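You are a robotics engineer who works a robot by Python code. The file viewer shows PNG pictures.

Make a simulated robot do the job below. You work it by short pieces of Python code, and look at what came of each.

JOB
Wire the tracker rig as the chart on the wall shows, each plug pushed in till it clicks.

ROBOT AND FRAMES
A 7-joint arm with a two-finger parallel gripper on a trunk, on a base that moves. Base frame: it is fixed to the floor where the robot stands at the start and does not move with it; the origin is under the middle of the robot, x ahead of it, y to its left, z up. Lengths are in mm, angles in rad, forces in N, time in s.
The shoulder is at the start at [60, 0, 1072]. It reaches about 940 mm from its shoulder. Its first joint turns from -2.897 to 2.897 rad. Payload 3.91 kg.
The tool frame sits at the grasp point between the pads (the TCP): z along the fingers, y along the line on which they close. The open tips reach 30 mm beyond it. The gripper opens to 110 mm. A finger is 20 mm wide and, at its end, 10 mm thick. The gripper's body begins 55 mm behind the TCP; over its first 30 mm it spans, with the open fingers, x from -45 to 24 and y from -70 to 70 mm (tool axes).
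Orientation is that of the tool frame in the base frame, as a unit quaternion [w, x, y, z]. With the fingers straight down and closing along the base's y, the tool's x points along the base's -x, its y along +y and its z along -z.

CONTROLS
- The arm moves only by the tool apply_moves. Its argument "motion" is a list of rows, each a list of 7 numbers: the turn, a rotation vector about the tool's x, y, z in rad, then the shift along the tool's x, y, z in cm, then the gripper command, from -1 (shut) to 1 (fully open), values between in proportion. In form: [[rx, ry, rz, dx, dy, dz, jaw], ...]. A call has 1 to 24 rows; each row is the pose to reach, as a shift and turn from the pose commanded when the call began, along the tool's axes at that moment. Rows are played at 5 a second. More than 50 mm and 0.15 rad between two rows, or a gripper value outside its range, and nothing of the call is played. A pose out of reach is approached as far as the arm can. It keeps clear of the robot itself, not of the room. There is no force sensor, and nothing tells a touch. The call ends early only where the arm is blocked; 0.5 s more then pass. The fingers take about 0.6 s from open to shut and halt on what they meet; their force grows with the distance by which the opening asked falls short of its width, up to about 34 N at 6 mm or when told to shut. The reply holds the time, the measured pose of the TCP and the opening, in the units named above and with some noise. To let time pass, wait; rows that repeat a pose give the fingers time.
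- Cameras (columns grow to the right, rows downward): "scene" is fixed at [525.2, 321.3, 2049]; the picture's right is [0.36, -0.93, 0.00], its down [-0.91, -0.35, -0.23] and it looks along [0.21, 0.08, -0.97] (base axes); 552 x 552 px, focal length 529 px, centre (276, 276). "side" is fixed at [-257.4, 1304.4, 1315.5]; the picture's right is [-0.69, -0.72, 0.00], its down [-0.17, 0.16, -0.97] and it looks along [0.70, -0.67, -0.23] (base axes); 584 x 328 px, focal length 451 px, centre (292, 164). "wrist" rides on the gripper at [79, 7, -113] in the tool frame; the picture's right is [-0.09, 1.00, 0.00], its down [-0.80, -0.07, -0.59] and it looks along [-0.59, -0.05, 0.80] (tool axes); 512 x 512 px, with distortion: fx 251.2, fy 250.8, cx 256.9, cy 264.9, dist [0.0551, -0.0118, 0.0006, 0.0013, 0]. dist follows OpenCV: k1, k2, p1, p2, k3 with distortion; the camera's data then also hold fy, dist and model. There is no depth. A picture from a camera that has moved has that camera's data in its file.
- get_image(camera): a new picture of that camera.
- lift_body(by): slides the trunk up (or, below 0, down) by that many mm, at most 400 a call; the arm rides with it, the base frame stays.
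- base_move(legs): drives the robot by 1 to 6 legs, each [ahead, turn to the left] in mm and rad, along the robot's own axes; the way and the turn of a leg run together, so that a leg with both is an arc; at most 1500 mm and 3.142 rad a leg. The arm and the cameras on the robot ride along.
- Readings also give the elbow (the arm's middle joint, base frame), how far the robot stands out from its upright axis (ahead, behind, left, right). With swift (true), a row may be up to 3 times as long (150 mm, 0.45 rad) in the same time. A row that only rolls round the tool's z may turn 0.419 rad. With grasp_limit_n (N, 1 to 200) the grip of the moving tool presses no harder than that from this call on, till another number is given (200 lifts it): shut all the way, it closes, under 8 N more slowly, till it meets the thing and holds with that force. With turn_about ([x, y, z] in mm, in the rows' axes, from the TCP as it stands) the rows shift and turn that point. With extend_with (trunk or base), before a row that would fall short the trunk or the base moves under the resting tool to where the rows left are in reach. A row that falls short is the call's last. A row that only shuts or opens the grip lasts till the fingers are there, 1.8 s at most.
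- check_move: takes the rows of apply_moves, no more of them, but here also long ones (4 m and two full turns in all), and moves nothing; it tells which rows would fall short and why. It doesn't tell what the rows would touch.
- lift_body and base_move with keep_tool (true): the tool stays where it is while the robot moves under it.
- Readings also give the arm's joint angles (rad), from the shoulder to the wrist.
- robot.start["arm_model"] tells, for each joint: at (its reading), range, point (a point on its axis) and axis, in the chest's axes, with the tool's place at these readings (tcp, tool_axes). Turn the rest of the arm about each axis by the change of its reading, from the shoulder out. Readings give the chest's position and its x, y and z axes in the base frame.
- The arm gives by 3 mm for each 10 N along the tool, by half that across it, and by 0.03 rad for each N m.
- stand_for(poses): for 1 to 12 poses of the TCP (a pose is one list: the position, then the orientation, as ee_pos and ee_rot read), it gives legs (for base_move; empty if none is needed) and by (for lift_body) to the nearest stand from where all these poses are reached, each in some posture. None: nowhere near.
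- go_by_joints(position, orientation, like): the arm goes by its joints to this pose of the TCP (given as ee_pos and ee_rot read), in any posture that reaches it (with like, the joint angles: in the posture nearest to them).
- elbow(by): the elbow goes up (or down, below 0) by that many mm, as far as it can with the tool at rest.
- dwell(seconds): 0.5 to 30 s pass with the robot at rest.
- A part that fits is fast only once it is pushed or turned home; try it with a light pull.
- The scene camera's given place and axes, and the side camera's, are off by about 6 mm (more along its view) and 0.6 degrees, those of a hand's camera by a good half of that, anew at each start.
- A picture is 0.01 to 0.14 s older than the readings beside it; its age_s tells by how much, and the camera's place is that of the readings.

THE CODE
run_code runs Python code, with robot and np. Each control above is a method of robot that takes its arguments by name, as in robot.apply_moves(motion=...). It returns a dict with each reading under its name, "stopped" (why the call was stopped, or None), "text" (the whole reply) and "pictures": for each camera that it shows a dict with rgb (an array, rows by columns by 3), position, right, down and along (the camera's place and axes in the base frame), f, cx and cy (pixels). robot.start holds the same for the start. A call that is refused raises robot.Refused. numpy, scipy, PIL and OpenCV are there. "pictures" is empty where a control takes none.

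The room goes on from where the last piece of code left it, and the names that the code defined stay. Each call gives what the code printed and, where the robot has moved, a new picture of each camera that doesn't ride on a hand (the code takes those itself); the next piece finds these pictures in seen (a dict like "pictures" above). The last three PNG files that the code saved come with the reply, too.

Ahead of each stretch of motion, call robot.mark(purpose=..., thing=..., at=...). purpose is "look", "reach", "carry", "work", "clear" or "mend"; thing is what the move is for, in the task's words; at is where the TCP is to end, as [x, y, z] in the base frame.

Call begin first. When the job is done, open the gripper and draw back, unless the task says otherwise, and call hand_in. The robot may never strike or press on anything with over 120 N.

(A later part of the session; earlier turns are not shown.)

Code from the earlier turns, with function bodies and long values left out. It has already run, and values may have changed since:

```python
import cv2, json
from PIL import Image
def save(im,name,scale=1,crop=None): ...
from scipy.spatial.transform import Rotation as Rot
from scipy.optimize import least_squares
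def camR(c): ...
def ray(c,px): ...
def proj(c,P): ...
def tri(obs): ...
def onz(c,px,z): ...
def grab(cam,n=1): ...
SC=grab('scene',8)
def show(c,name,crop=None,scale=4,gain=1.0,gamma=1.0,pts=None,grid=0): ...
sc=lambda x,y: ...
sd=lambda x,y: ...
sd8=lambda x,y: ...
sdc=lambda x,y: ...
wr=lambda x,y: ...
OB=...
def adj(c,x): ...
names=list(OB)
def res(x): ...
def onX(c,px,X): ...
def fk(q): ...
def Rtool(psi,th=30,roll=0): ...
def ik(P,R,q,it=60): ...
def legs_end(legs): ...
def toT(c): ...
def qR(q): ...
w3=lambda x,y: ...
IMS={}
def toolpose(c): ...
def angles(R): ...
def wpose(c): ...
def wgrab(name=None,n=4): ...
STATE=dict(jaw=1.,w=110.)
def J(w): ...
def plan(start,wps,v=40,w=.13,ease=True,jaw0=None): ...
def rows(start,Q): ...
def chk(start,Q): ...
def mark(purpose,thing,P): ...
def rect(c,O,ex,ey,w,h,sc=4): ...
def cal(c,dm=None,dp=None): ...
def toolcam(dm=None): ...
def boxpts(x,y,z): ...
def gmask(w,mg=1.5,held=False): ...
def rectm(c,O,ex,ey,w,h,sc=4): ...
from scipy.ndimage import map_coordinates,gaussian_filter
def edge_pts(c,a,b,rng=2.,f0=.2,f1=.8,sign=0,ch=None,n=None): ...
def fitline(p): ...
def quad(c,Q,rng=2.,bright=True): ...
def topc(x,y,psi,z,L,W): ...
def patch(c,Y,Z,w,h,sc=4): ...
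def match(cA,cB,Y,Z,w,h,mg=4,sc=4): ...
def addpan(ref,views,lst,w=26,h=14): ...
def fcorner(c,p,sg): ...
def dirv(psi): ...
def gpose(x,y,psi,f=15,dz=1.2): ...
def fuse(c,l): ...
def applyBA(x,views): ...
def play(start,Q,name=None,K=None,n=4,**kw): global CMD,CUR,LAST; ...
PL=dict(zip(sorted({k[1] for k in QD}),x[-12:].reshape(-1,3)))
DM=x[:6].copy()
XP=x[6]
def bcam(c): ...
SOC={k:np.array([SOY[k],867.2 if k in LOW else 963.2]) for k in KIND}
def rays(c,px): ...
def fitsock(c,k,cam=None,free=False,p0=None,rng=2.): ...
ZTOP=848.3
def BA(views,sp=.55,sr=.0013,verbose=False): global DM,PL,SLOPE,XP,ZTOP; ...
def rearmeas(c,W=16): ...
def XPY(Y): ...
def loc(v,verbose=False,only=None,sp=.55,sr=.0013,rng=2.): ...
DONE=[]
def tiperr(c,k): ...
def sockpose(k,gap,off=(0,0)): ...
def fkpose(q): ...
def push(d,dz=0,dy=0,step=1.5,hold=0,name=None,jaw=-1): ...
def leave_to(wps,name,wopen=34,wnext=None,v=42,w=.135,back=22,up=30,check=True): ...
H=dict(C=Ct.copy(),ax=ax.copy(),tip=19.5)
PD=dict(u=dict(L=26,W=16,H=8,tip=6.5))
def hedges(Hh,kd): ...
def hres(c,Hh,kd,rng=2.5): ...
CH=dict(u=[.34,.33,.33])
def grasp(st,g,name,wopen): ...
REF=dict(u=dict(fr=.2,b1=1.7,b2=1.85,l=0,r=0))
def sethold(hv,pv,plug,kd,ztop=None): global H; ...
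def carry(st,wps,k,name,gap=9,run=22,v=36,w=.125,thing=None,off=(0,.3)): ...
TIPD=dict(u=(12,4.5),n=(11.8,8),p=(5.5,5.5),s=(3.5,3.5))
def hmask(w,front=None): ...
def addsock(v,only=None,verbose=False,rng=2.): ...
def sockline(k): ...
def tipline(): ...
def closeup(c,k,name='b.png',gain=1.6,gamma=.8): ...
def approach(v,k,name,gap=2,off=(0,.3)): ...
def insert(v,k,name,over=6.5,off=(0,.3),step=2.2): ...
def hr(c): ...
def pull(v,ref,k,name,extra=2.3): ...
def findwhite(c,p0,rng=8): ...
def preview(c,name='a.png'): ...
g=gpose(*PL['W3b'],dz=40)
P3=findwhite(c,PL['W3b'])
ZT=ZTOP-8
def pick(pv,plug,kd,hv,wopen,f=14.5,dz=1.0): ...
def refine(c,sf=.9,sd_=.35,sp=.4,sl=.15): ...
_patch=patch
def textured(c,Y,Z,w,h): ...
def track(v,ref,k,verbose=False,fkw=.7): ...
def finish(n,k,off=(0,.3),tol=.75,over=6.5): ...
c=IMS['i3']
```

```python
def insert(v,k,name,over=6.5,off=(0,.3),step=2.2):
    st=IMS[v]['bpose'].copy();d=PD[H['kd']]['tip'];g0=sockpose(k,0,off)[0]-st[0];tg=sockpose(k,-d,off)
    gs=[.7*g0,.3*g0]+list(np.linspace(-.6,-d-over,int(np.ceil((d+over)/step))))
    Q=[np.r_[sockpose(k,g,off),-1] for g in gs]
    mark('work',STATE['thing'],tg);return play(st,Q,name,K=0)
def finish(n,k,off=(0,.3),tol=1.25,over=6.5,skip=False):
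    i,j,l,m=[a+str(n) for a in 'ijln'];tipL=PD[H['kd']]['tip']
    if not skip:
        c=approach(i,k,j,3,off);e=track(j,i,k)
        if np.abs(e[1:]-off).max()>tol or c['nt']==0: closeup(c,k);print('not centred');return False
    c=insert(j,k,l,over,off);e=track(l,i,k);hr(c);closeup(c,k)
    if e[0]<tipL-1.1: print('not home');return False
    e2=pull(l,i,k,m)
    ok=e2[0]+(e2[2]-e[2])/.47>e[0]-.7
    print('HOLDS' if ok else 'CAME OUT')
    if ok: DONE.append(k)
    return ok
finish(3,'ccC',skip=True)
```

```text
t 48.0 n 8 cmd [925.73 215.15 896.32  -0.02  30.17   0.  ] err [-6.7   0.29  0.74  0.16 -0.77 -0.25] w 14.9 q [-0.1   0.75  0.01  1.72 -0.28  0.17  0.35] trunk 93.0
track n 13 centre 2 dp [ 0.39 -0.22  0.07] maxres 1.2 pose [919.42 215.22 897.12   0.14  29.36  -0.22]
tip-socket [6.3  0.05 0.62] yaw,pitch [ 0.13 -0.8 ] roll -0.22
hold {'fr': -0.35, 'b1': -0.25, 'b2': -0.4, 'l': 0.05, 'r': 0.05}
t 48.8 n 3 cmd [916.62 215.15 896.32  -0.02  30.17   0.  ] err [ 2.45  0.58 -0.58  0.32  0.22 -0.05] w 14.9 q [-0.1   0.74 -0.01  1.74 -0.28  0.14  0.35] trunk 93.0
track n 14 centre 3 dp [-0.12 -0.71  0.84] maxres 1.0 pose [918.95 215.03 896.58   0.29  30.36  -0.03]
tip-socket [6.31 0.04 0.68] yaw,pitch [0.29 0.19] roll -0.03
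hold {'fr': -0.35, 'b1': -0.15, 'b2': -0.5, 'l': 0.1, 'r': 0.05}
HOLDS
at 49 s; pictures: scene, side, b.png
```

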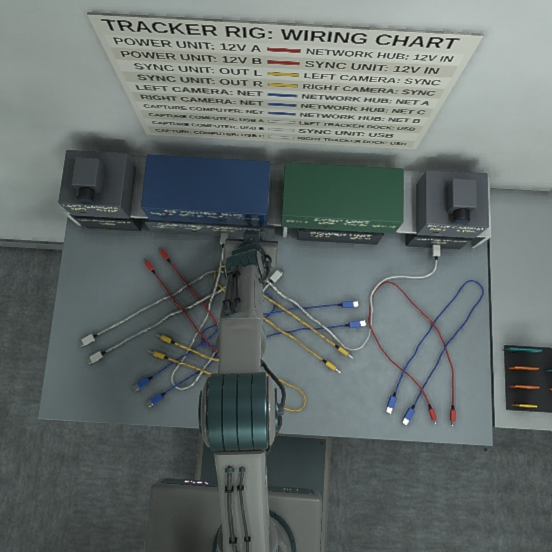

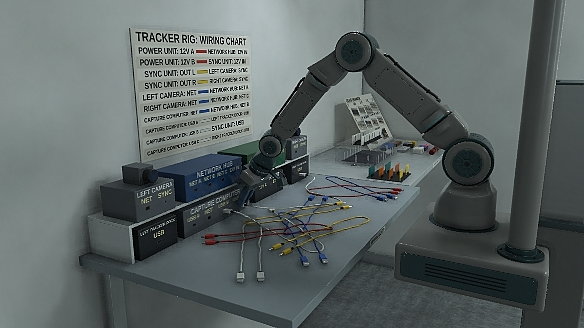

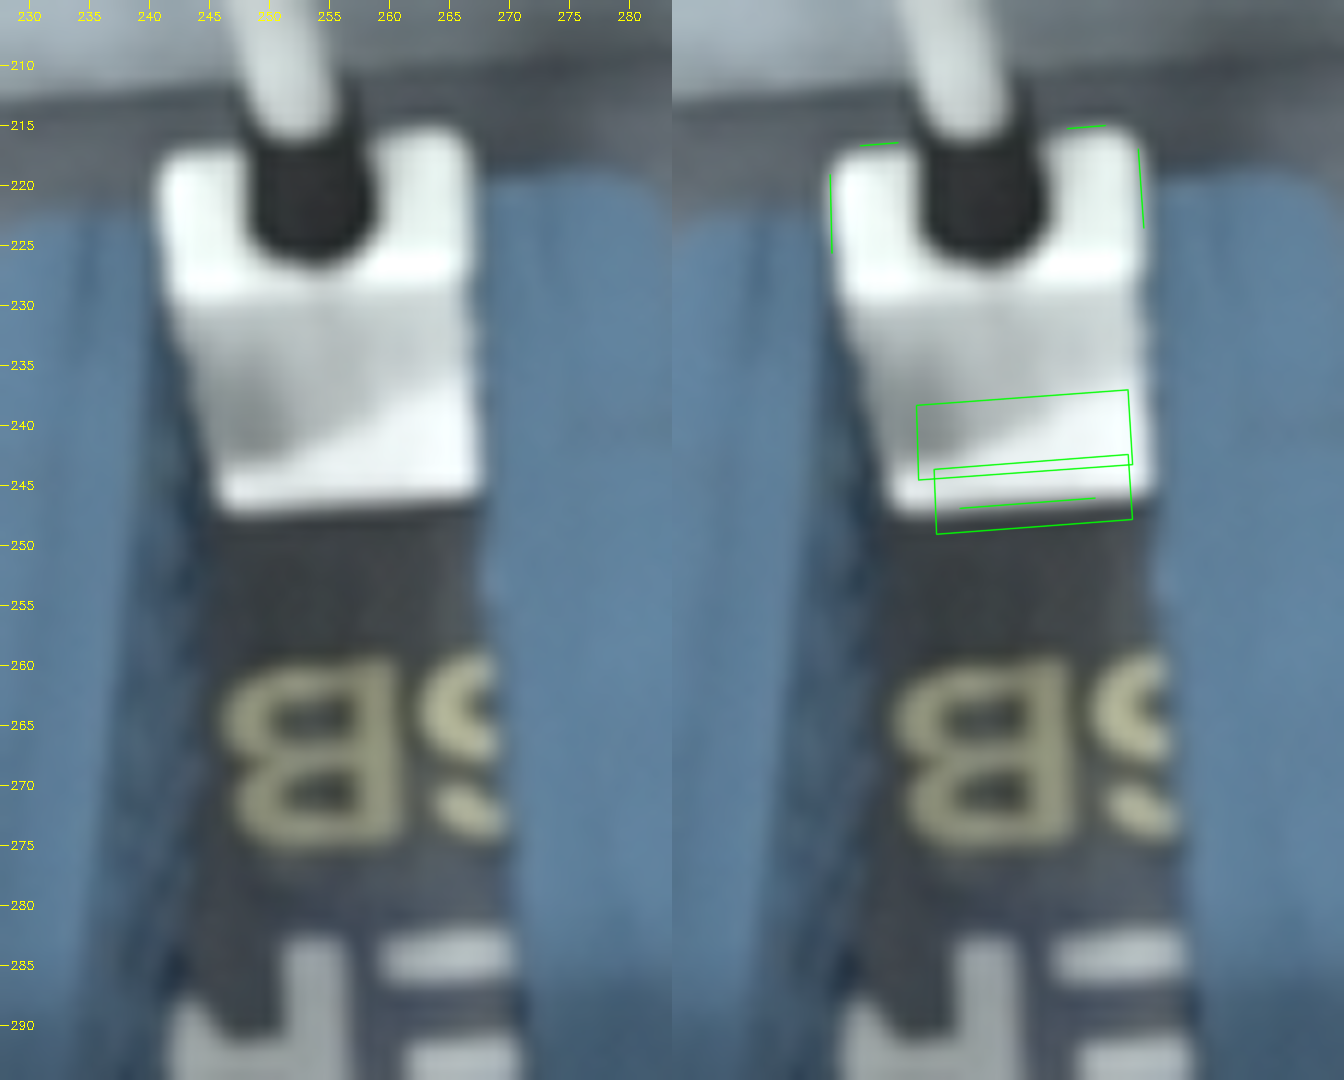

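```python
pts=dict(W3a=(754,721),W3b=(749,663),W2a=(974,705),W2b=(917,681),Y2a=(616,437),Y2b=(653,354),B3a=(308,205),B3b=(201,144),R2a=(88,158),R1a=(1408,642),R1b=(1336,690),Y1a=(1430,339),Y1b=(1492,241),B2a=(645,626),B2b=(601,557))
cw=bcam(IMS['W1']);PW={k:onz(cw,w3(*v),846.5) for k,v in pts.items()}
SC0=toT(SC)
def f(x): 
    c=adj(SC0,x);return np.r_[np.ravel([proj(c,PW[k])-OB[k]['s'] for k in PW])/.4,x[:3]/6,x[3:]/.01]
o=least_squares(f,np.zeros(6),loss='soft_l1');XS=o.x;print(o.x,np.abs(o.fun).max())
def scene(n=4): return adj(toT(grab('scene',n)),XS)
def topview(name='a.png',c=None,sc=1.55,box=(500,980,-350,660),z=845):
    c=c or scene();im=rect(c,[box[1],box[3],z],[0,-1,0],[-1,0,0],box[3]-box[2],box[1]-box[0],sc)
    im=np.ascontiguousarray(np.clip(im*1.2,0,255).astype(np.uint8))
    for Y in range(-300,700,50):
        if box[2]<Y<box[3]: u=int((box[3]-Y)*sc);cv2.line(im,(u,im.shape[0]-8),(u,im.shape[0]),(255,255,0),1);cv2.putText(im,str(Y),(u-14,im.shape[0]-12),0,.4,(255,255,0),1)
    for X in range(450,1000,50):
        if box[0]<X<box[1]: v=int((box[1]-X)*sc);cv2.line(im,(0,v),(8,v),(255,255,0),1);cv2.putText(im,str(X),(10,v+4),0,.4,(255,255,0),1)
    Image.fromarray(im).save(name);return c
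S0=adj(SC0,XS)
for k in names[:20]: print(k,onz(S0,OB[k]['s'],846.5)[:2],end=' | ')
cs=topview()
def blobs(cs,box=(490,945,-340,660)):
    sc=2.;im=rect(cs,[box[1],box[3],846.5],[0,-1,0],[-1,0,0],box[3]-box[2],box[1]-box[0],sc);R,G,B=im.transpose(2,0,1);out=[]
    for nm,m in dict(red=R-(G+B)/2>35,yel=(R+G)/2-B>45,blue=B-(R+G)/2>42,white=im.min(2)>168).items():
        m=cv2.morphologyEx(m.astype(np.uint8),cv2.MORPH_OPEN,cv2.getStructuringElement(cv2.MORPH_ELLIPSE,(15,15)))
        n,lab,st,ce=cv2.connectedComponentsWithStats(m)
        for i in range(1,n):
            if st[i,4]<500: continue
            v,u=np.nonzero(lab==i);P=np.c_[box[1]-v/sc,box[3]-u/sc];d=np.linalg.svd(P-P.mean(0),full_matrices=False)[2][0]
            out.append((nm,P.mean(0),np.degrees(np.arctan2(d[1],d[0]))%180));print(nm,P.mean(0).round(1),'axis %.0f'%out[-1][2],'area',st[i,4]//4)
    return out
print();blobs(cs)
```

```text
[ 1.5   1.15 -5.65 -0.    0.01 -0.01] 2.1877984397637817
W1a [687.46 576.13] | W1b [650.02 552.44] | R1a [865.99 455.6 ] | R1b [893.43 423.38] | Y1a [698.86 399.99] | Y1b [662.34 412.08] | B1a [599.88 439.78] | B1b [564.17 407.86] | W2a [881.37 197.36] | W2b [858.04 160.34] | W3a [876.88  51.38] | W3b [832.56  54.34] | B2a [801.03  -7.19] | B2b [756.78 -25.07] | Y2a [694.45  -1.14] | Y2b [660.38  25.43] | B3a [ 591.2  -113.64] | B3b [ 569.76 -151.12] | R2a [ 566.86 -200.79] | R2b [ 567.14 -243.84] | 
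red [894.2 423.7] axis 42 area 243
red [865.6 456. ] axis 41 area 253
red [698.7 399.5] axis 69 area 172
red [694.3   0.1] axis 57 area 212
red [660.4  26.9] axis 58 area 218
red [662.3 411.9] axis 75 area 175
red [ 567.7 -244.3] axis 178 area 287
red [ 567.7 -200.1] axis 20 area 279
yel [698.8 399.7] axis 69 area 208
yel [694.3   0.1] axis 57 area 247
yel [660.4  27. ] axis 58 area 247
yel [662.3 412.1] axis 75 area 214
blue [801.   -6.6] axis 96 area 351
blue [756.2 -24.2] axis 100 area 337
blue [599.8 440.3] axis 128 area 260
blue [ 589.4 -111.2] axis 160 area 340
blue [ 565.9 -149.9] axis 152 area 340
blue [566.9 407.5] axis 130 area 288
white [ 934.9 -212. ] axis 58 area 165
white [759.5 -43. ] axis 56 area 129
at 49 s; pictures: a.png
```

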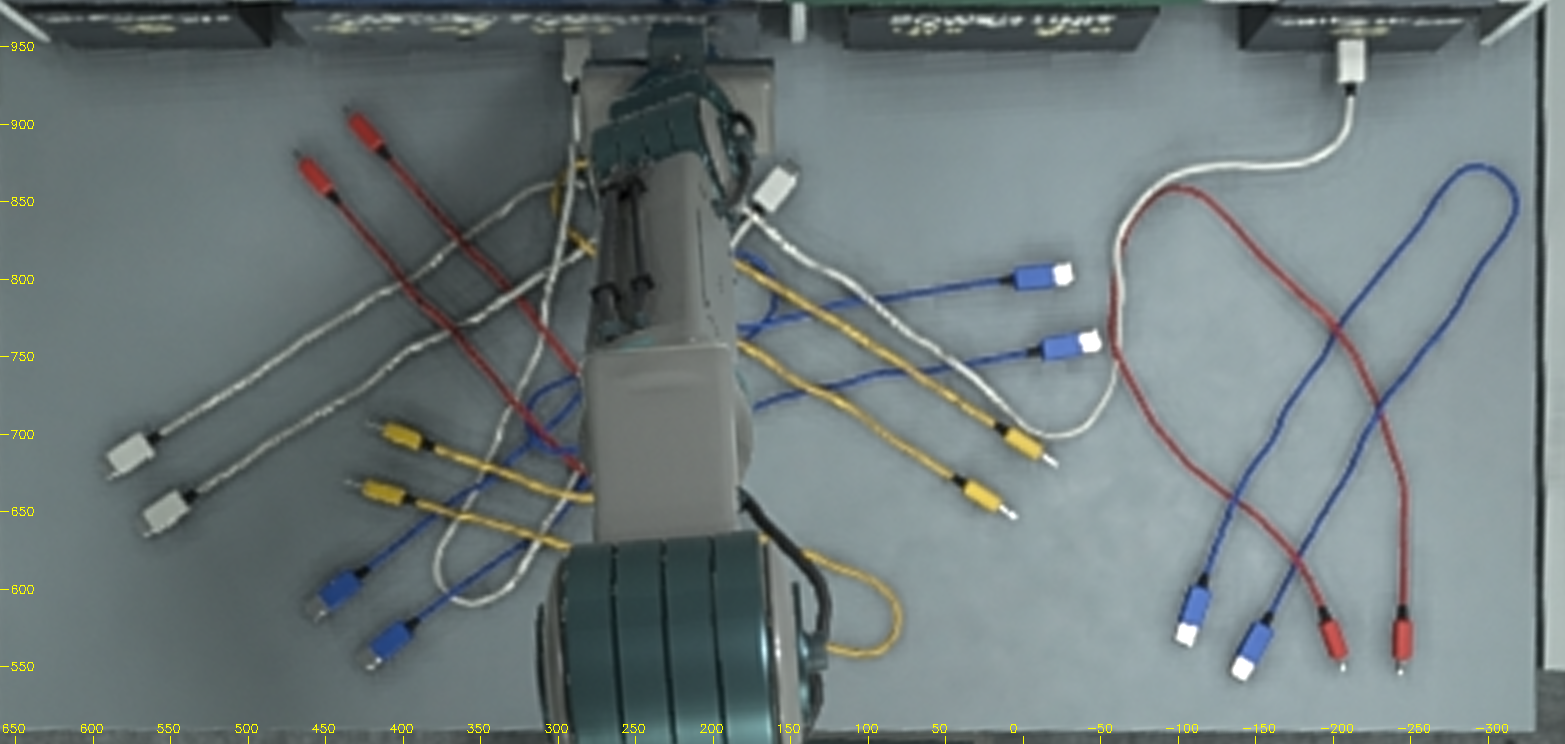

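```python
STATE.update(next='red cable plug',sock=None)
g=gpose(865.6,456,41,dz=40)
c=leave_to([[855,380,960,28,30],g+[0,0,22,0,0,0],g],'p4',wopen=32,wnext=28)
loc('p4',True,rng=4);c['ovl']=None
show(c,'a.png',(0,0,512,340),3,gain=1.1);show(c,'b.png',(150,130,300,230),10,grid=5,gain=1.2);cs=topview('c.png')
```

```text
t 52.7 n 10 cmd [854.28 446.16 911.62  41.    30.     0.  ] err [ 2.1   0.79 -0.36 -0.03 -0.15 -0.09] w 28.1 q [-0.13  0.76  0.41  1.72 -0.45  0.22  0.04] trunk 93.0
   ccA [-0.42  0.47] rms 3.2 con 66 frac 1.00 sc 1.06
   ccNET [-0.23  0.44] rms 2.6 con 72 frac 1.00 sc 1.31
loc ['ccA', 'ccNET'] dp [-0.24  0.25 -0.24  0.12  0.17  0.06] res [ 0.32 -0.09 -0.04 -0.08] pose [856.14 447.21 911.01  40.97  29.85  -0.08]
at 53 s; pictures: scene, side, a.png, b.png, c.png
```

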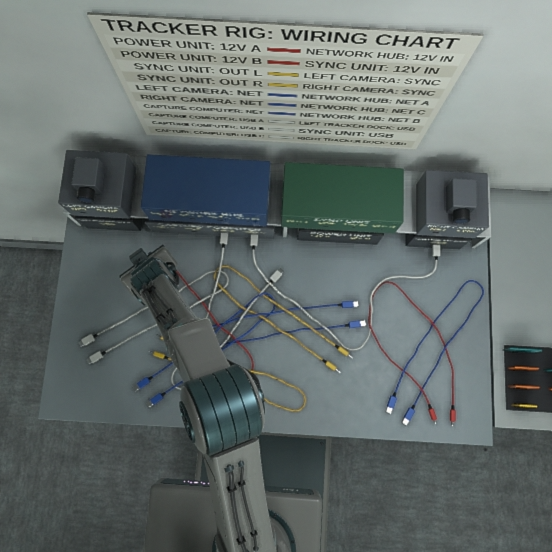

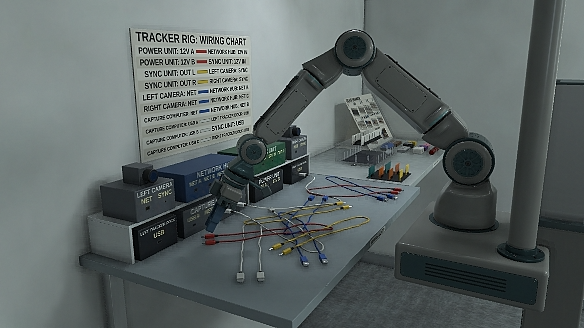

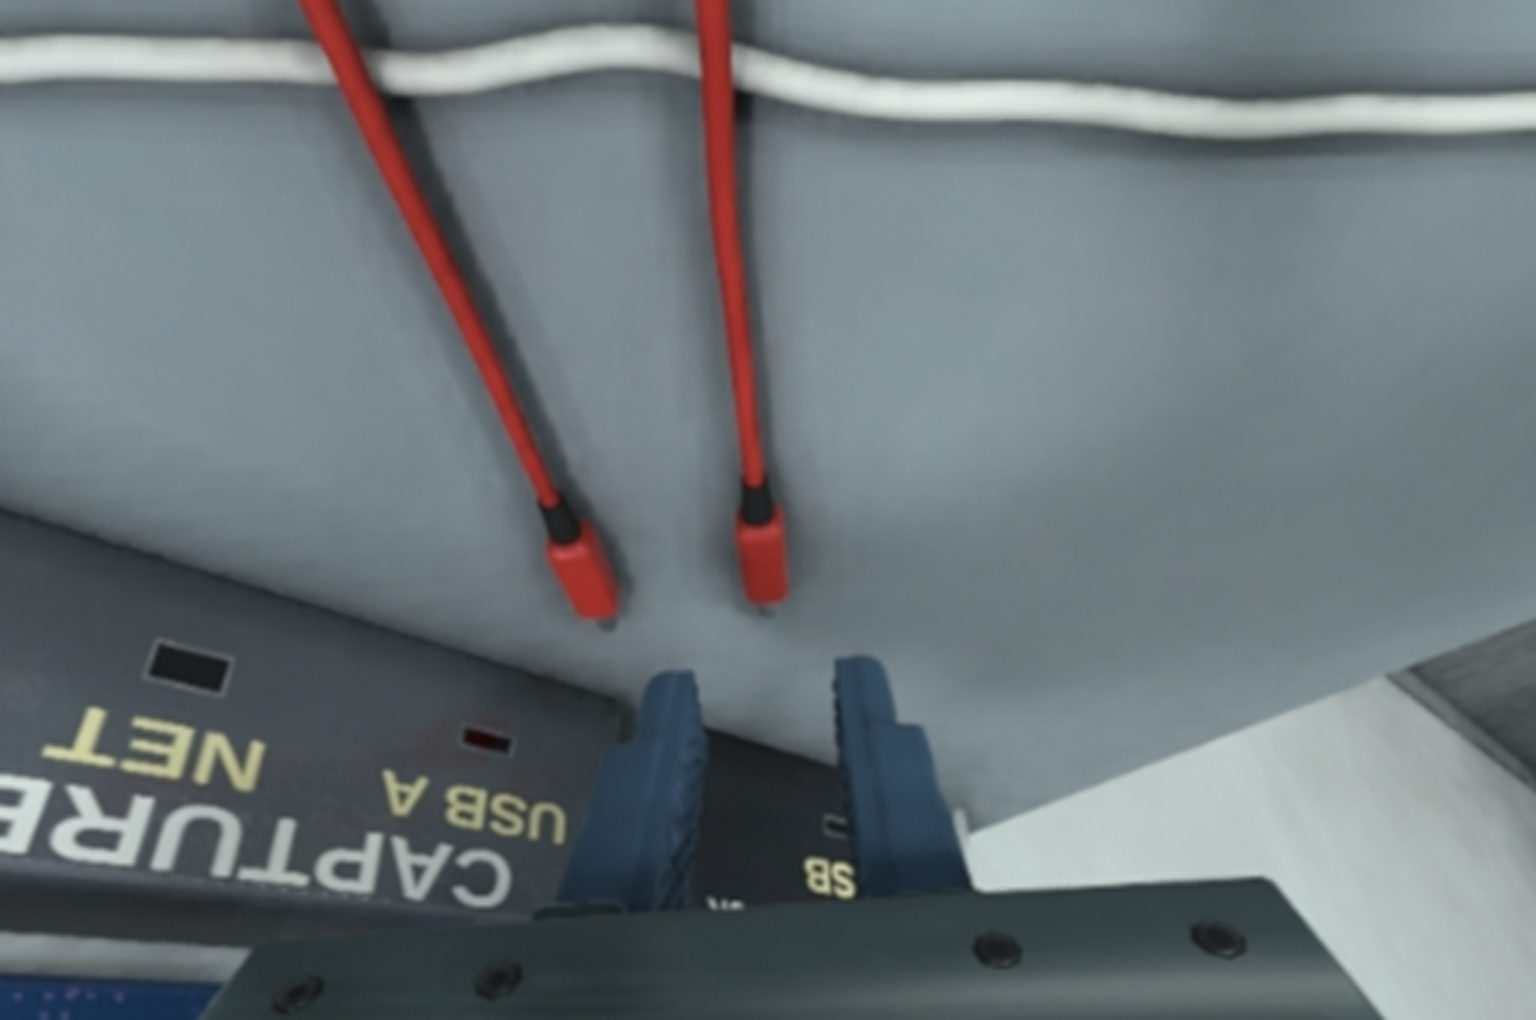

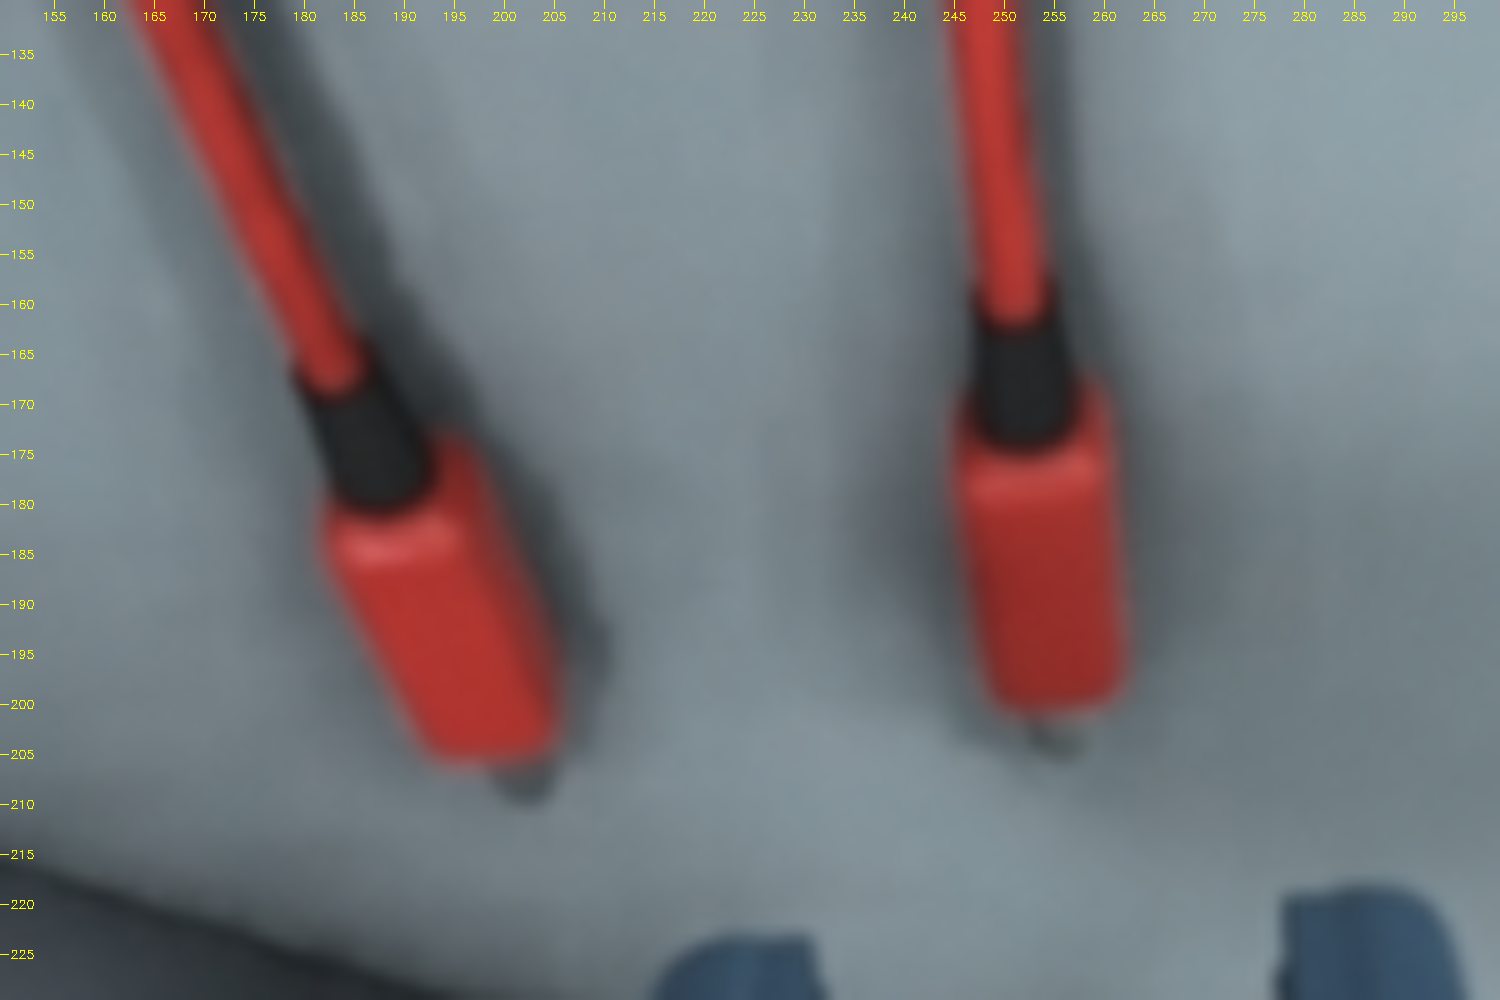

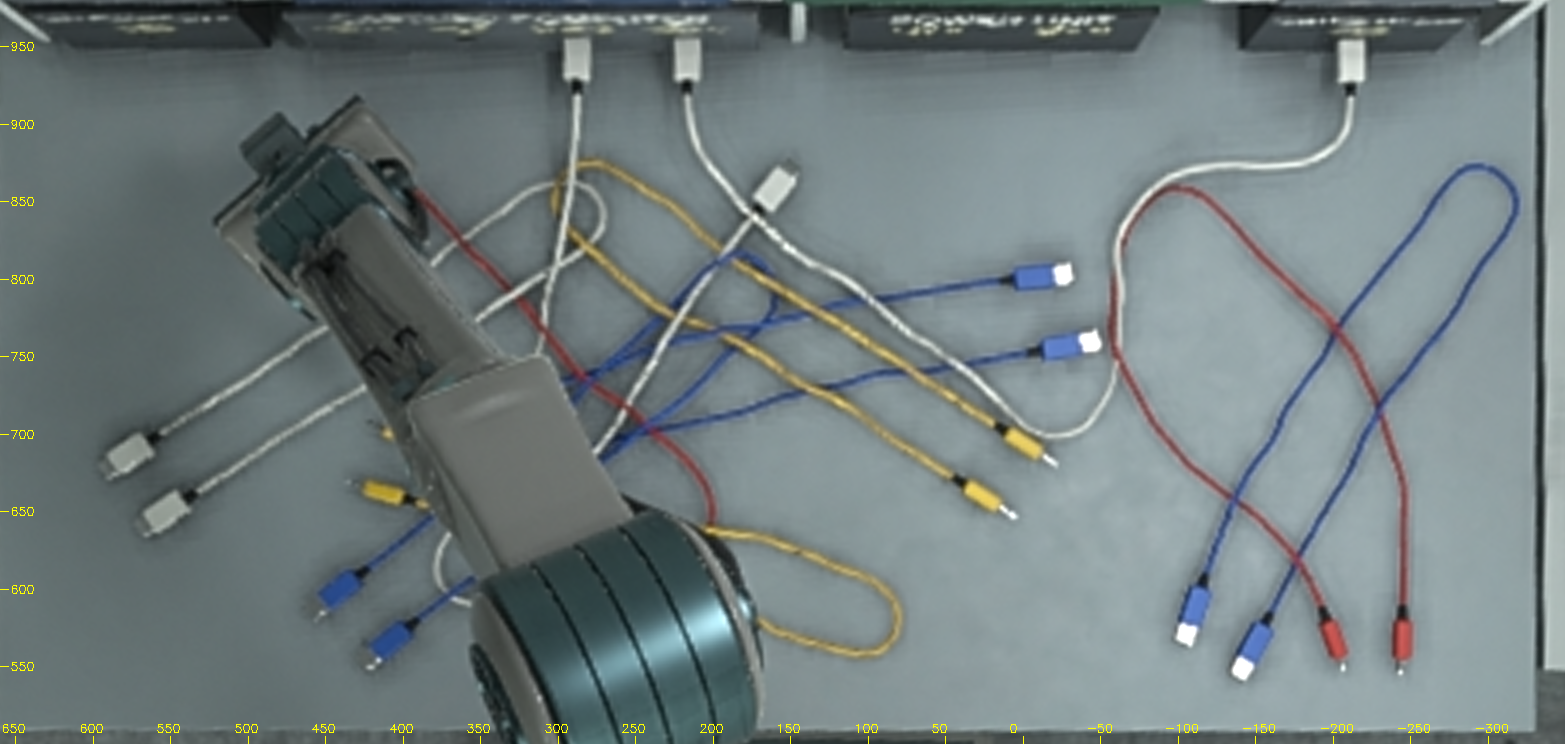

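```python
CH.update(p=[1,-.5,-.5],s=[.5,.5,-1],n=[-.7,-.3,1])
SPH=np.array([[np.cos(a)*np.cos(b),np.sin(a)*np.cos(b),np.sin(b)] for a in np.linspace(0,6.283,16,endpoint=False) for b in np.linspace(-1.5708,1.5708,9)])
def frame(psi,pitch=0,roll=0): return Rot.from_euler('ZYX',[psi,-pitch,roll],degrees=True).as_matrix()
def bodypts(C,F,L,W,Hh,r): 
    B=boxpts((-L/2+r,L/2-r),(-W/2+r,W/2-r),(-Hh/2+r,Hh/2-r));return C+((B[:,None]+r*SPH).reshape(-1,3))@F.T
def outline(cam,C,F,d,step=1.5):
    px=proj(cam,bodypts(C,F,d['L'],d['W'],d['H'],d['r']));hl=cv2.convexHull(px.astype(np.float32))[:,0].astype(float);hl=np.vstack([hl,hl[:1]])
    s_=np.r_[0,np.cumsum(np.linalg.norm(np.diff(hl,axis=0),axis=1))];t=np.arange(0,s_[-1],step);I=lambda t:np.c_[np.interp(t%s_[-1],s_,hl[:,0]),np.interp(t%s_[-1],s_,hl[:,1])]
    P=I(t);T=I(t+.4)-I(t-.4);T/=np.linalg.norm(T,axis=1)[:,None];N=np.c_[-T[:,1],T[:,0]];N*=np.sign(((P-P.mean(0))*N).sum(1))[:,None]
    cone=np.array([C+F@[x_,r_*np.cos(a),r_*np.sin(a)] for x_,r_ in((-d['L']/2,4.2),(-d['L']/2-25,3.6)) for a in np.linspace(0,6.28,12)])
    ch=cv2.convexHull(proj(cam,cone).astype(np.float32));ok=np.array([cv2.pointPolygonTest(ch,(float(a),float(b)),True)<-.8 for a,b in P])
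    return P[ok],N[ok]
def measure(c,P,N,kd,rng):
    key='chr'+kd
    if key not in c: c[key]=gaussian_filter(c['f32']@np.array(CH[kd],np.float32),.4)
    ss=np.arange(-rng-.8,rng+.81,.1);Q=P[:,None]+ss[None,:,None]*N[:,None];v=map_coordinates(c[key],[Q[...,1],Q[...,0]],order=3);g=v[:,:-16]-v[:,16:];i=g.argmax(1);gm=g.max(1)
    ok=(i>0)&(i<g.shape[1]-1)&(gm>.3*np.median(gm))&(gm>5);return (P+ss[8:-8][i][:,None]*N)[ok],N[ok]
def silres(cam,C,F,d,E,N): 
    px=proj(cam,bodypts(C,F,d['L'],d['W'],d['H'],d['r']));return (N@px.T).max(1)-(N*E).sum(1)
def ontable(p,d): return np.array([p[0],p[1],ZT+d['H']/2]),frame(p[2])
def coarse(c,kd,p0,rng=8,dpsi=(-8,-4,0,4,8)):
    cam=bcam(c);d=PD[kd];key='chr'+kd
    if key not in c: c[key]=gaussian_filter(c['f32']@np.array(CH[kd],np.float32),.4)
    best=None
    for e in dpsi:
        C,F=ontable([p0[0],p0[1],p0[2]+e],d);P,N=outline(cam,C,F,d);c0=proj(cam,C)
        for a in np.arange(-rng,rng+.1,1):
            for b in np.arange(-rng,rng+.1,1):
                sh=proj(cam,C+[a,b,0])-c0;s_=np.mean(map_coordinates(c[key],(P+sh-1.5*N).T[::-1],order=1)-map_coordinates(c[key],(P+sh+1.5*N).T[::-1],order=1))
                if best is None or s_>best[0]: best=(s_,[p0[0]+a,p0[1]+b,p0[2]+e])
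    return np.array(best[1])
def fitdims(kd,obs,free=('L','W','H','r')):
    d=PD[kd];ps=[coarse(IMS[v],kd,p,6,(0,)) for v,p in obs]
    for rng in(4,2.5,1.5,1.2):
        M=[measure(IMS[v],*outline(bcam(IMS[v]),*ontable(p,d),d),kd,rng) for (v,_),p in zip(obs,ps)];cams=[bcam(IMS[v]) for v,_ in obs];nf=len(free)
        def f(x):
            dd=dict(d,**dict(zip(free,x[:nf])));return np.concatenate([silres(cam,*ontable(x[nf+3*i:nf+3*i+3],dd),dd,*m)/.3 for i,(cam,m) in enumerate(zip(cams,M))])
        o=least_squares(f,np.r_[[d[k] for k in free],np.ravel(ps)],loss='soft_l1',diff_step=None);d.update(zip(free,o.x[:nf]));ps=list(o.x[nf:].reshape(-1,3))
    print(kd,{k:round(float(v),2) for k,v in d.items()},'rms',(np.sqrt(np.mean(o.fun**2))*.3).round(2),np.array(ps));return ps
PD['p']=dict(L=26,W=11,H=10,r=1.5,tip=9);PD['n']=dict(L=26,W=14,H=11,r=1.,tip=14);PD['s']=dict(L=24,W=10,H=9,r=1.5,tip=13)
obsP=[('p4',(865.6,456,41)),('p4',(894,423.7,42)),('W1',(566.9,-200.8,180))]
psP=fitdims('p',obsP)
obsN=[('p2',(801,-7,-84)),('p3',(801,-7,-84)),('m1',(801,-7,-84)),('m1',(756.8,-25,-80)),('p1',(801,-7,-84))]
psN=fitdims('n',obsN)
def ovl(v,kd,p,size=70,sc=7):
    c=IMS[v];cam=bcam(c);d=PD[kd];C,F=ontable(p,d);P,N=outline(cam,C,F,d,.7);m=proj(cam,C+F[:,0]*4);x0=int(np.clip(m[0]-size/2,0,512-size));y0=int(np.clip(m[1]-size/2,0,512-size))
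    w,h=TIPD[kd];t=np.linspace(0,6.284,17);T=[[d['L']/2+d['tip'],w/2*np.cos(a),w/2*np.sin(a)] for a in t] if kd in'ps' else [[d['L']/2+d['tip'],i*w/2,j*h/2] for i,j in((-1,-1),(-1,1),(1,1),(1,-1),(-1,-1))]
    return show(c,None,(x0,y0,x0+size,y0+size),sc,gain=1.3,pts=[np.array([q,q+.1]) for q in P]+[proj(cam,C+np.array(T)@F.T)])
Image.fromarray(np.hstack([ovl(v,'p',p,52,10) for (v,_),p in zip(obsP,psP)])).save('a.png')
Image.fromarray(np.hstack([ovl(v,'n',p,130,4) for (v,_),p in list(zip(obsN,psN))[:2]]+[ovl('m1','n',psN[3],52,10)])).save('b.png')
```

```text
p {'L': 30.53, 'W': 10.88, 'H': 7.8, 'r': 3.2, 'tip': 9.0} rms 0.22 [[ 865.96  456.36   40.35]
 [ 894.93  423.73   37.79]
 [ 570.15 -202.67  179.14]]
n {'L': 26.64, 'W': 13.64, 'H': 11.75, 'r': 1.82, 'tip': 14.0} rms 0.31 [[801.    -7.94 -83.91]
 [800.99  -7.87 -84.31]
 [801.06  -7.3  -82.74]
 [756.55 -24.38 -79.97]
 [800.99  -6.28 -83.74]]
at 53 s; pictures: a.png, b.png
```

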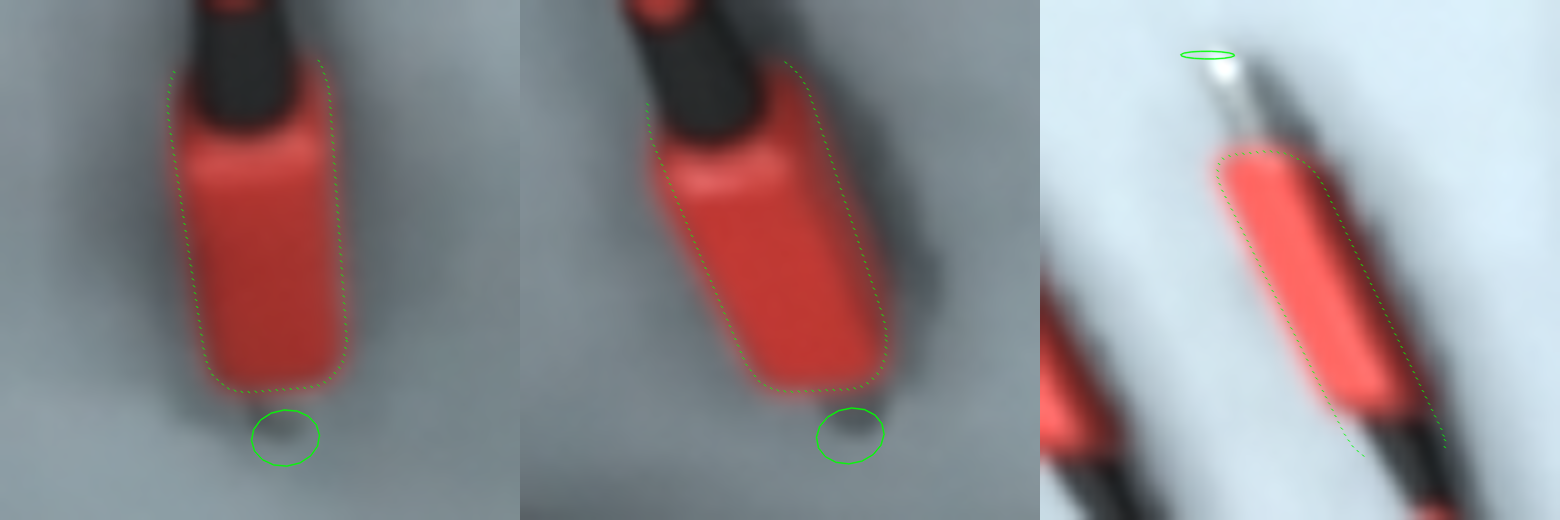

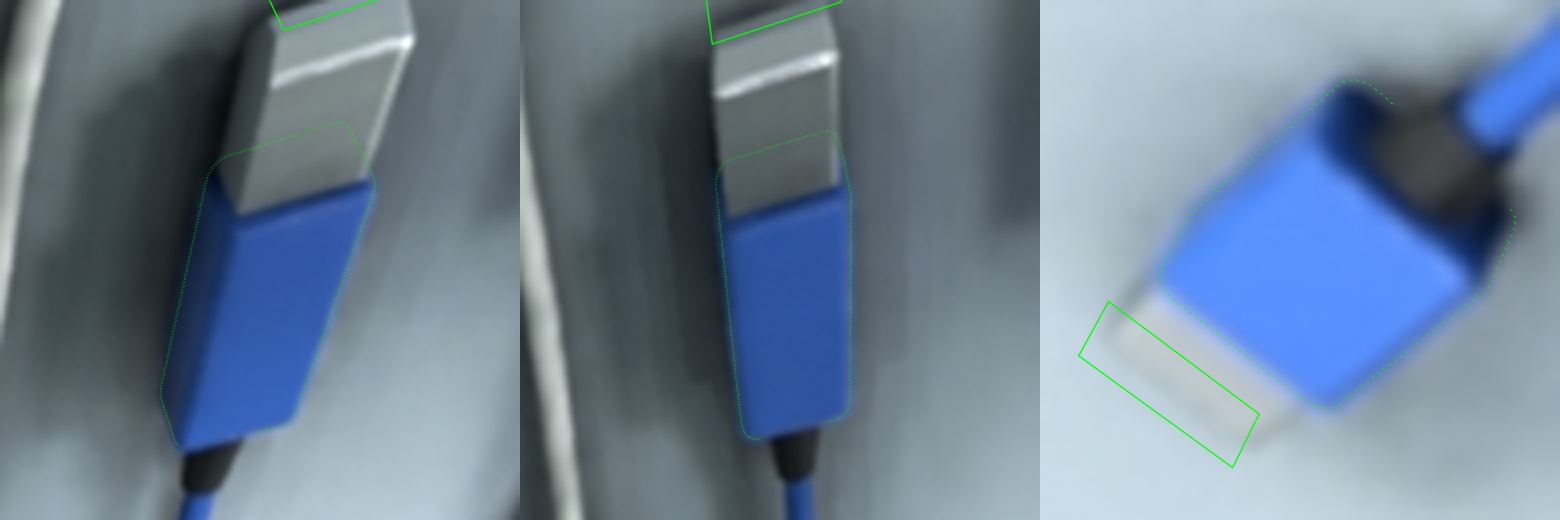

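```python
_outline=outline
def outline(cam,C,F,d,step=1.5):
    P,N=_outline(cam,C,F,d,step)
    if (cam['position']-C)@F[:,0]>d['L']/2:
        w,h=d['tw'];B=C+boxpts((d['L']/2,d['L']/2+d['tip']),(-w/2-1,w/2+1),(-h/2-.5,h/2+.5))@F.T;ch=cv2.convexHull(proj(cam,B).astype(np.float32))
        ok=np.array([cv2.pointPolygonTest(ch,(float(a),float(b)),True)<-.8 for a,b in P]);P,N=P[ok],N[ok]
    return P,N
def measure(c,P,N,kd,rng):
    ss=np.arange(-rng-.6,rng+.61,.1);Q=P[:,None]+ss[None,:,None]*N[:,None]
    v=np.stack([map_coordinates(c['f32'][...,i],[Q[...,1],Q[...,0]],order=3) for i in range(3)],-1);g=v[:,:-12]-v[:,12:]
    gm=np.linalg.norm(g,axis=-1)*((g@np.array(CH[kd]))>1.5)+.8*np.clip(g@np.array(CH[kd]),0,None);i=gm.argmax(1);gm=gm.max(1)
    ok=(i>0)&(i<g.shape[1]-1)&(gm>.25*np.median(gm))&(gm>5);return (P+ss[6:-6][i][:,None]*N)[ok],N[ok]
for k in PD: PD[k]['tw']=TIPD[k]
PD['p'].update(L=26,W=11,H=11,r=2.,tip=8);PD['n'].update(L=26,W=14,H=11,r=1.,tip=12)
def fitdims(kd,obs,free=('L','W','H','r'),rngs=(2.5,1.5,1.2,1.)):
    d=PD[kd];ps=[coarse(IMS[v],kd,p,6,(0,)) for v,p in obs]
    for it,rng in enumerate(rngs):
        fr=free if it else ()
        M=[measure(IMS[v],*outline(bcam(IMS[v]),*ontable(p,d),d),kd,rng) for (v,_),p in zip(obs,ps)];cams=[bcam(IMS[v]) for v,_ in obs];nf=len(fr)
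        def f(x):
            dd=dict(d,**dict(zip(fr,x[:nf])));return np.concatenate([silres(cam,*ontable(x[nf+3*i:nf+3*i+3],dd),dd,*m)/.3 for i,(cam,m) in enumerate(zip(cams,M))])
        o=least_squares(f,np.r_[[d[k] for k in fr],np.ravel(ps)],loss='soft_l1');d.update(zip(fr,o.x[:nf]));ps=list(o.x[nf:].reshape(-1,3))
    print(kd,{k:round(float(d[k]),2) for k in 'LWHr'},'rms',(np.sqrt(np.mean(o.fun**2))*.3).round(2),np.array(ps));return ps
obsP=[('p4',(865.6,456,41)),('p4',(894,423.7,42)),('W1',(566.9,-200.8,180))]
psP=fitdims('p',obsP);psN=fitdims('n',obsN[:4])
Image.fromarray(np.hstack([ovl(v,'p',p,52,10) for (v,_),p in zip(obsP,psP)])).save('a.png')
Image.fromarray(np.hstack([ovl(v,'n',p,156,5) for (v,_),p in list(zip(obsN,psN))[:2]])).save('b.png')
show(IMS['i1'],'c.png',(450,100,512,190),10,gain=1.4,grid=10)
```

```text
p {'L': 25.66, 'W': 10.52, 'H': 11.22, 'r': 3.22} rms 0.15 [[ 864.38  455.21   40.2 ]
 [ 892.93  423.15   41.32]
 [ 568.15 -200.47  178.54]]
n {'L': 25.5, 'W': 13.77, 'H': 11.7, 'r': 1.58} rms 0.22 [[801.02  -7.55 -84.43]
 [801.01  -7.37 -84.91]
 [801.13  -7.46 -84.25]
 [756.55 -24.8  -79.56]]
at 53 s; pictures: a.png, b.png, c.png
```

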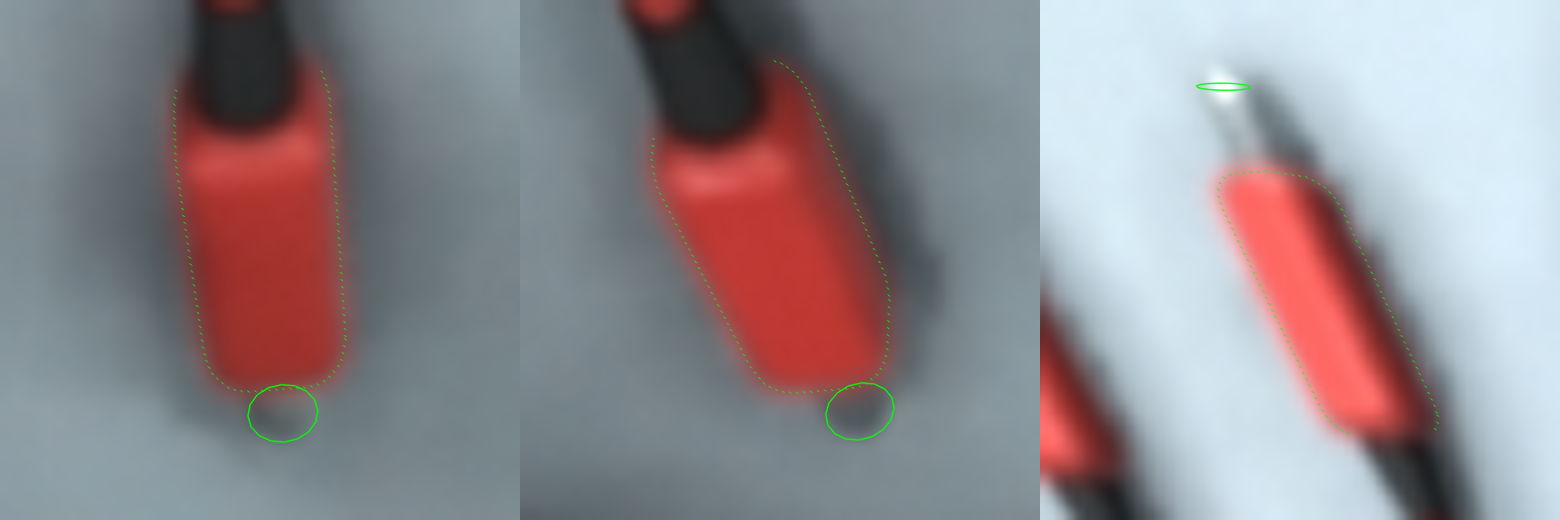

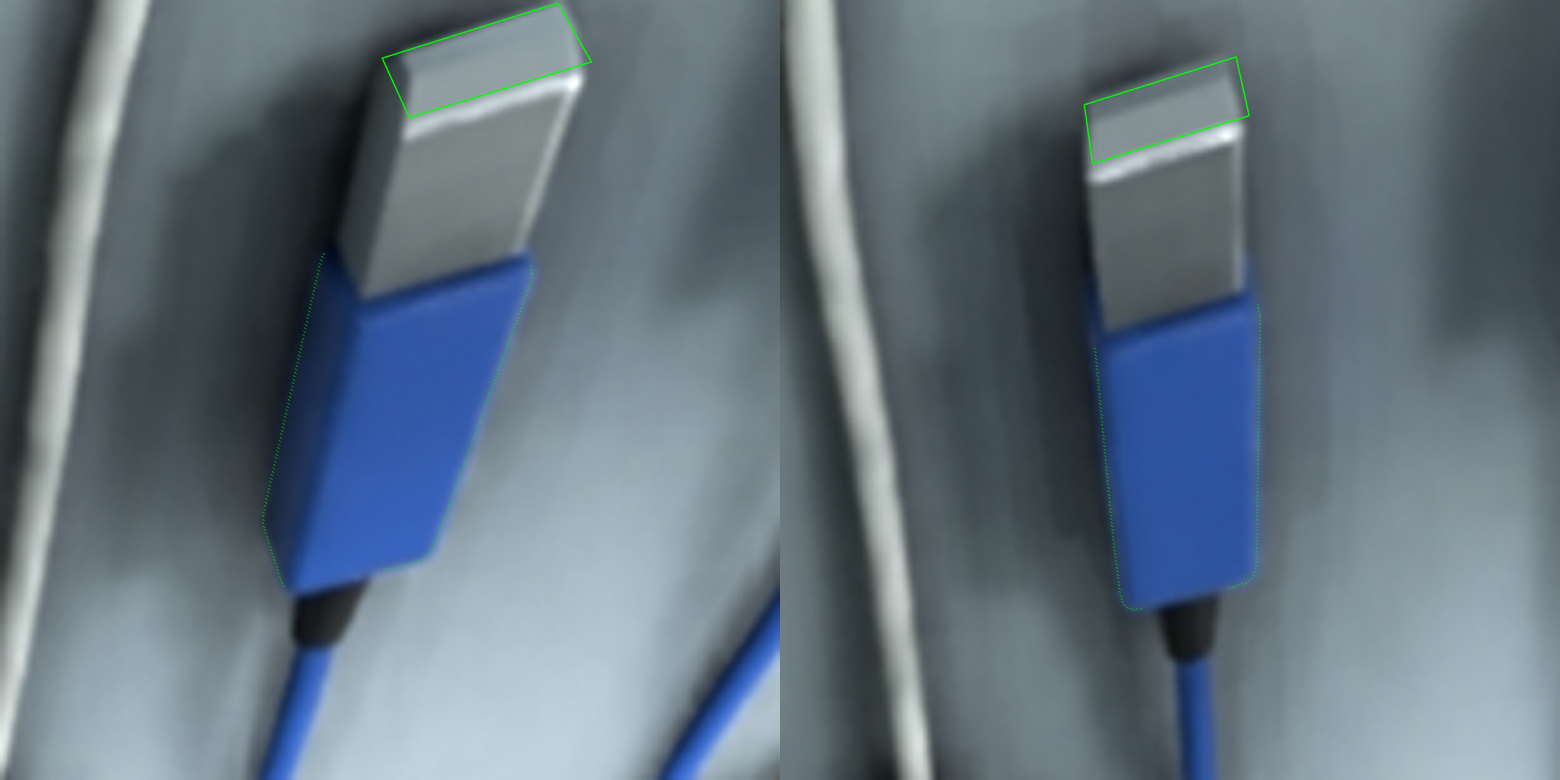

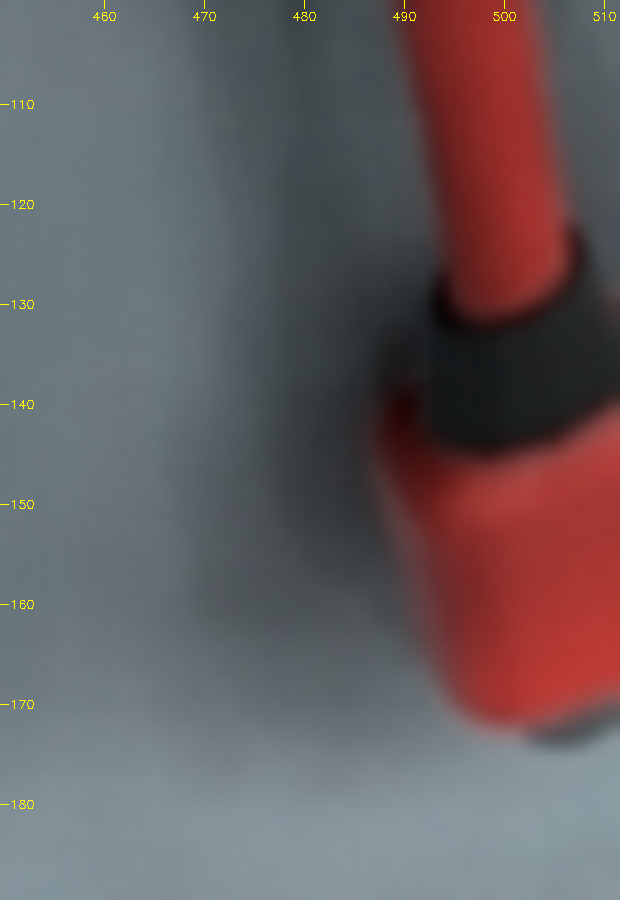

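```python
PD['p'].update(L=25.7,W=10.6,H=11,r=3.,tip=8.5);PD['n'].update(L=25.7,W=13.8,H=11.6,r=1.5,tip=11.5)
def findcol(c,kd,p0,rng=8):
    p=coarse(c,kd,p0,rng);d=PD[kd];cam=bcam(c)
    for rg in(2,1.2,1.):
        m=measure(c,*outline(cam,*ontable(p,d),d),kd,rg);o=least_squares(lambda v:silres(cam,*ontable(v,d),d,*m)/.3,p,loss='soft_l1');p=o.x
    C,F=ontable(p,d);c['ovl']=[np.array([q,q+.1]) for q in outline(cam,C,F,d,.7)[0]];print(kd,'plug',p,'rms %.2f n %d'%(np.sqrt(np.mean(o.fun**2))*.3,len(o.fun)));return p
P4=findcol(IMS['p4'],'p',(864.4,455.2,40.2),3)
c=pick('p4',P4,'p','h4',26,f=15.5)
closeup(c,None)
```

```text
p plug [864.44 455.26  40.04] rms 0.11 n 51
t 54.9 n 7 cmd [852.57 445.28 872.62  40.04  30.     0.  ] err [-0.11  0.67  0.57 -0.05  0.21  0.27] w 9.8 q [-0.17  0.81  0.34  1.74 -0.45  0.13  0.07] trunk 93.0
pose [852.81 445.28 873.48  39.91  30.2    0.31] fwd 15.32 down 27.36
at 55 s; pictures: scene, side, b.png
```

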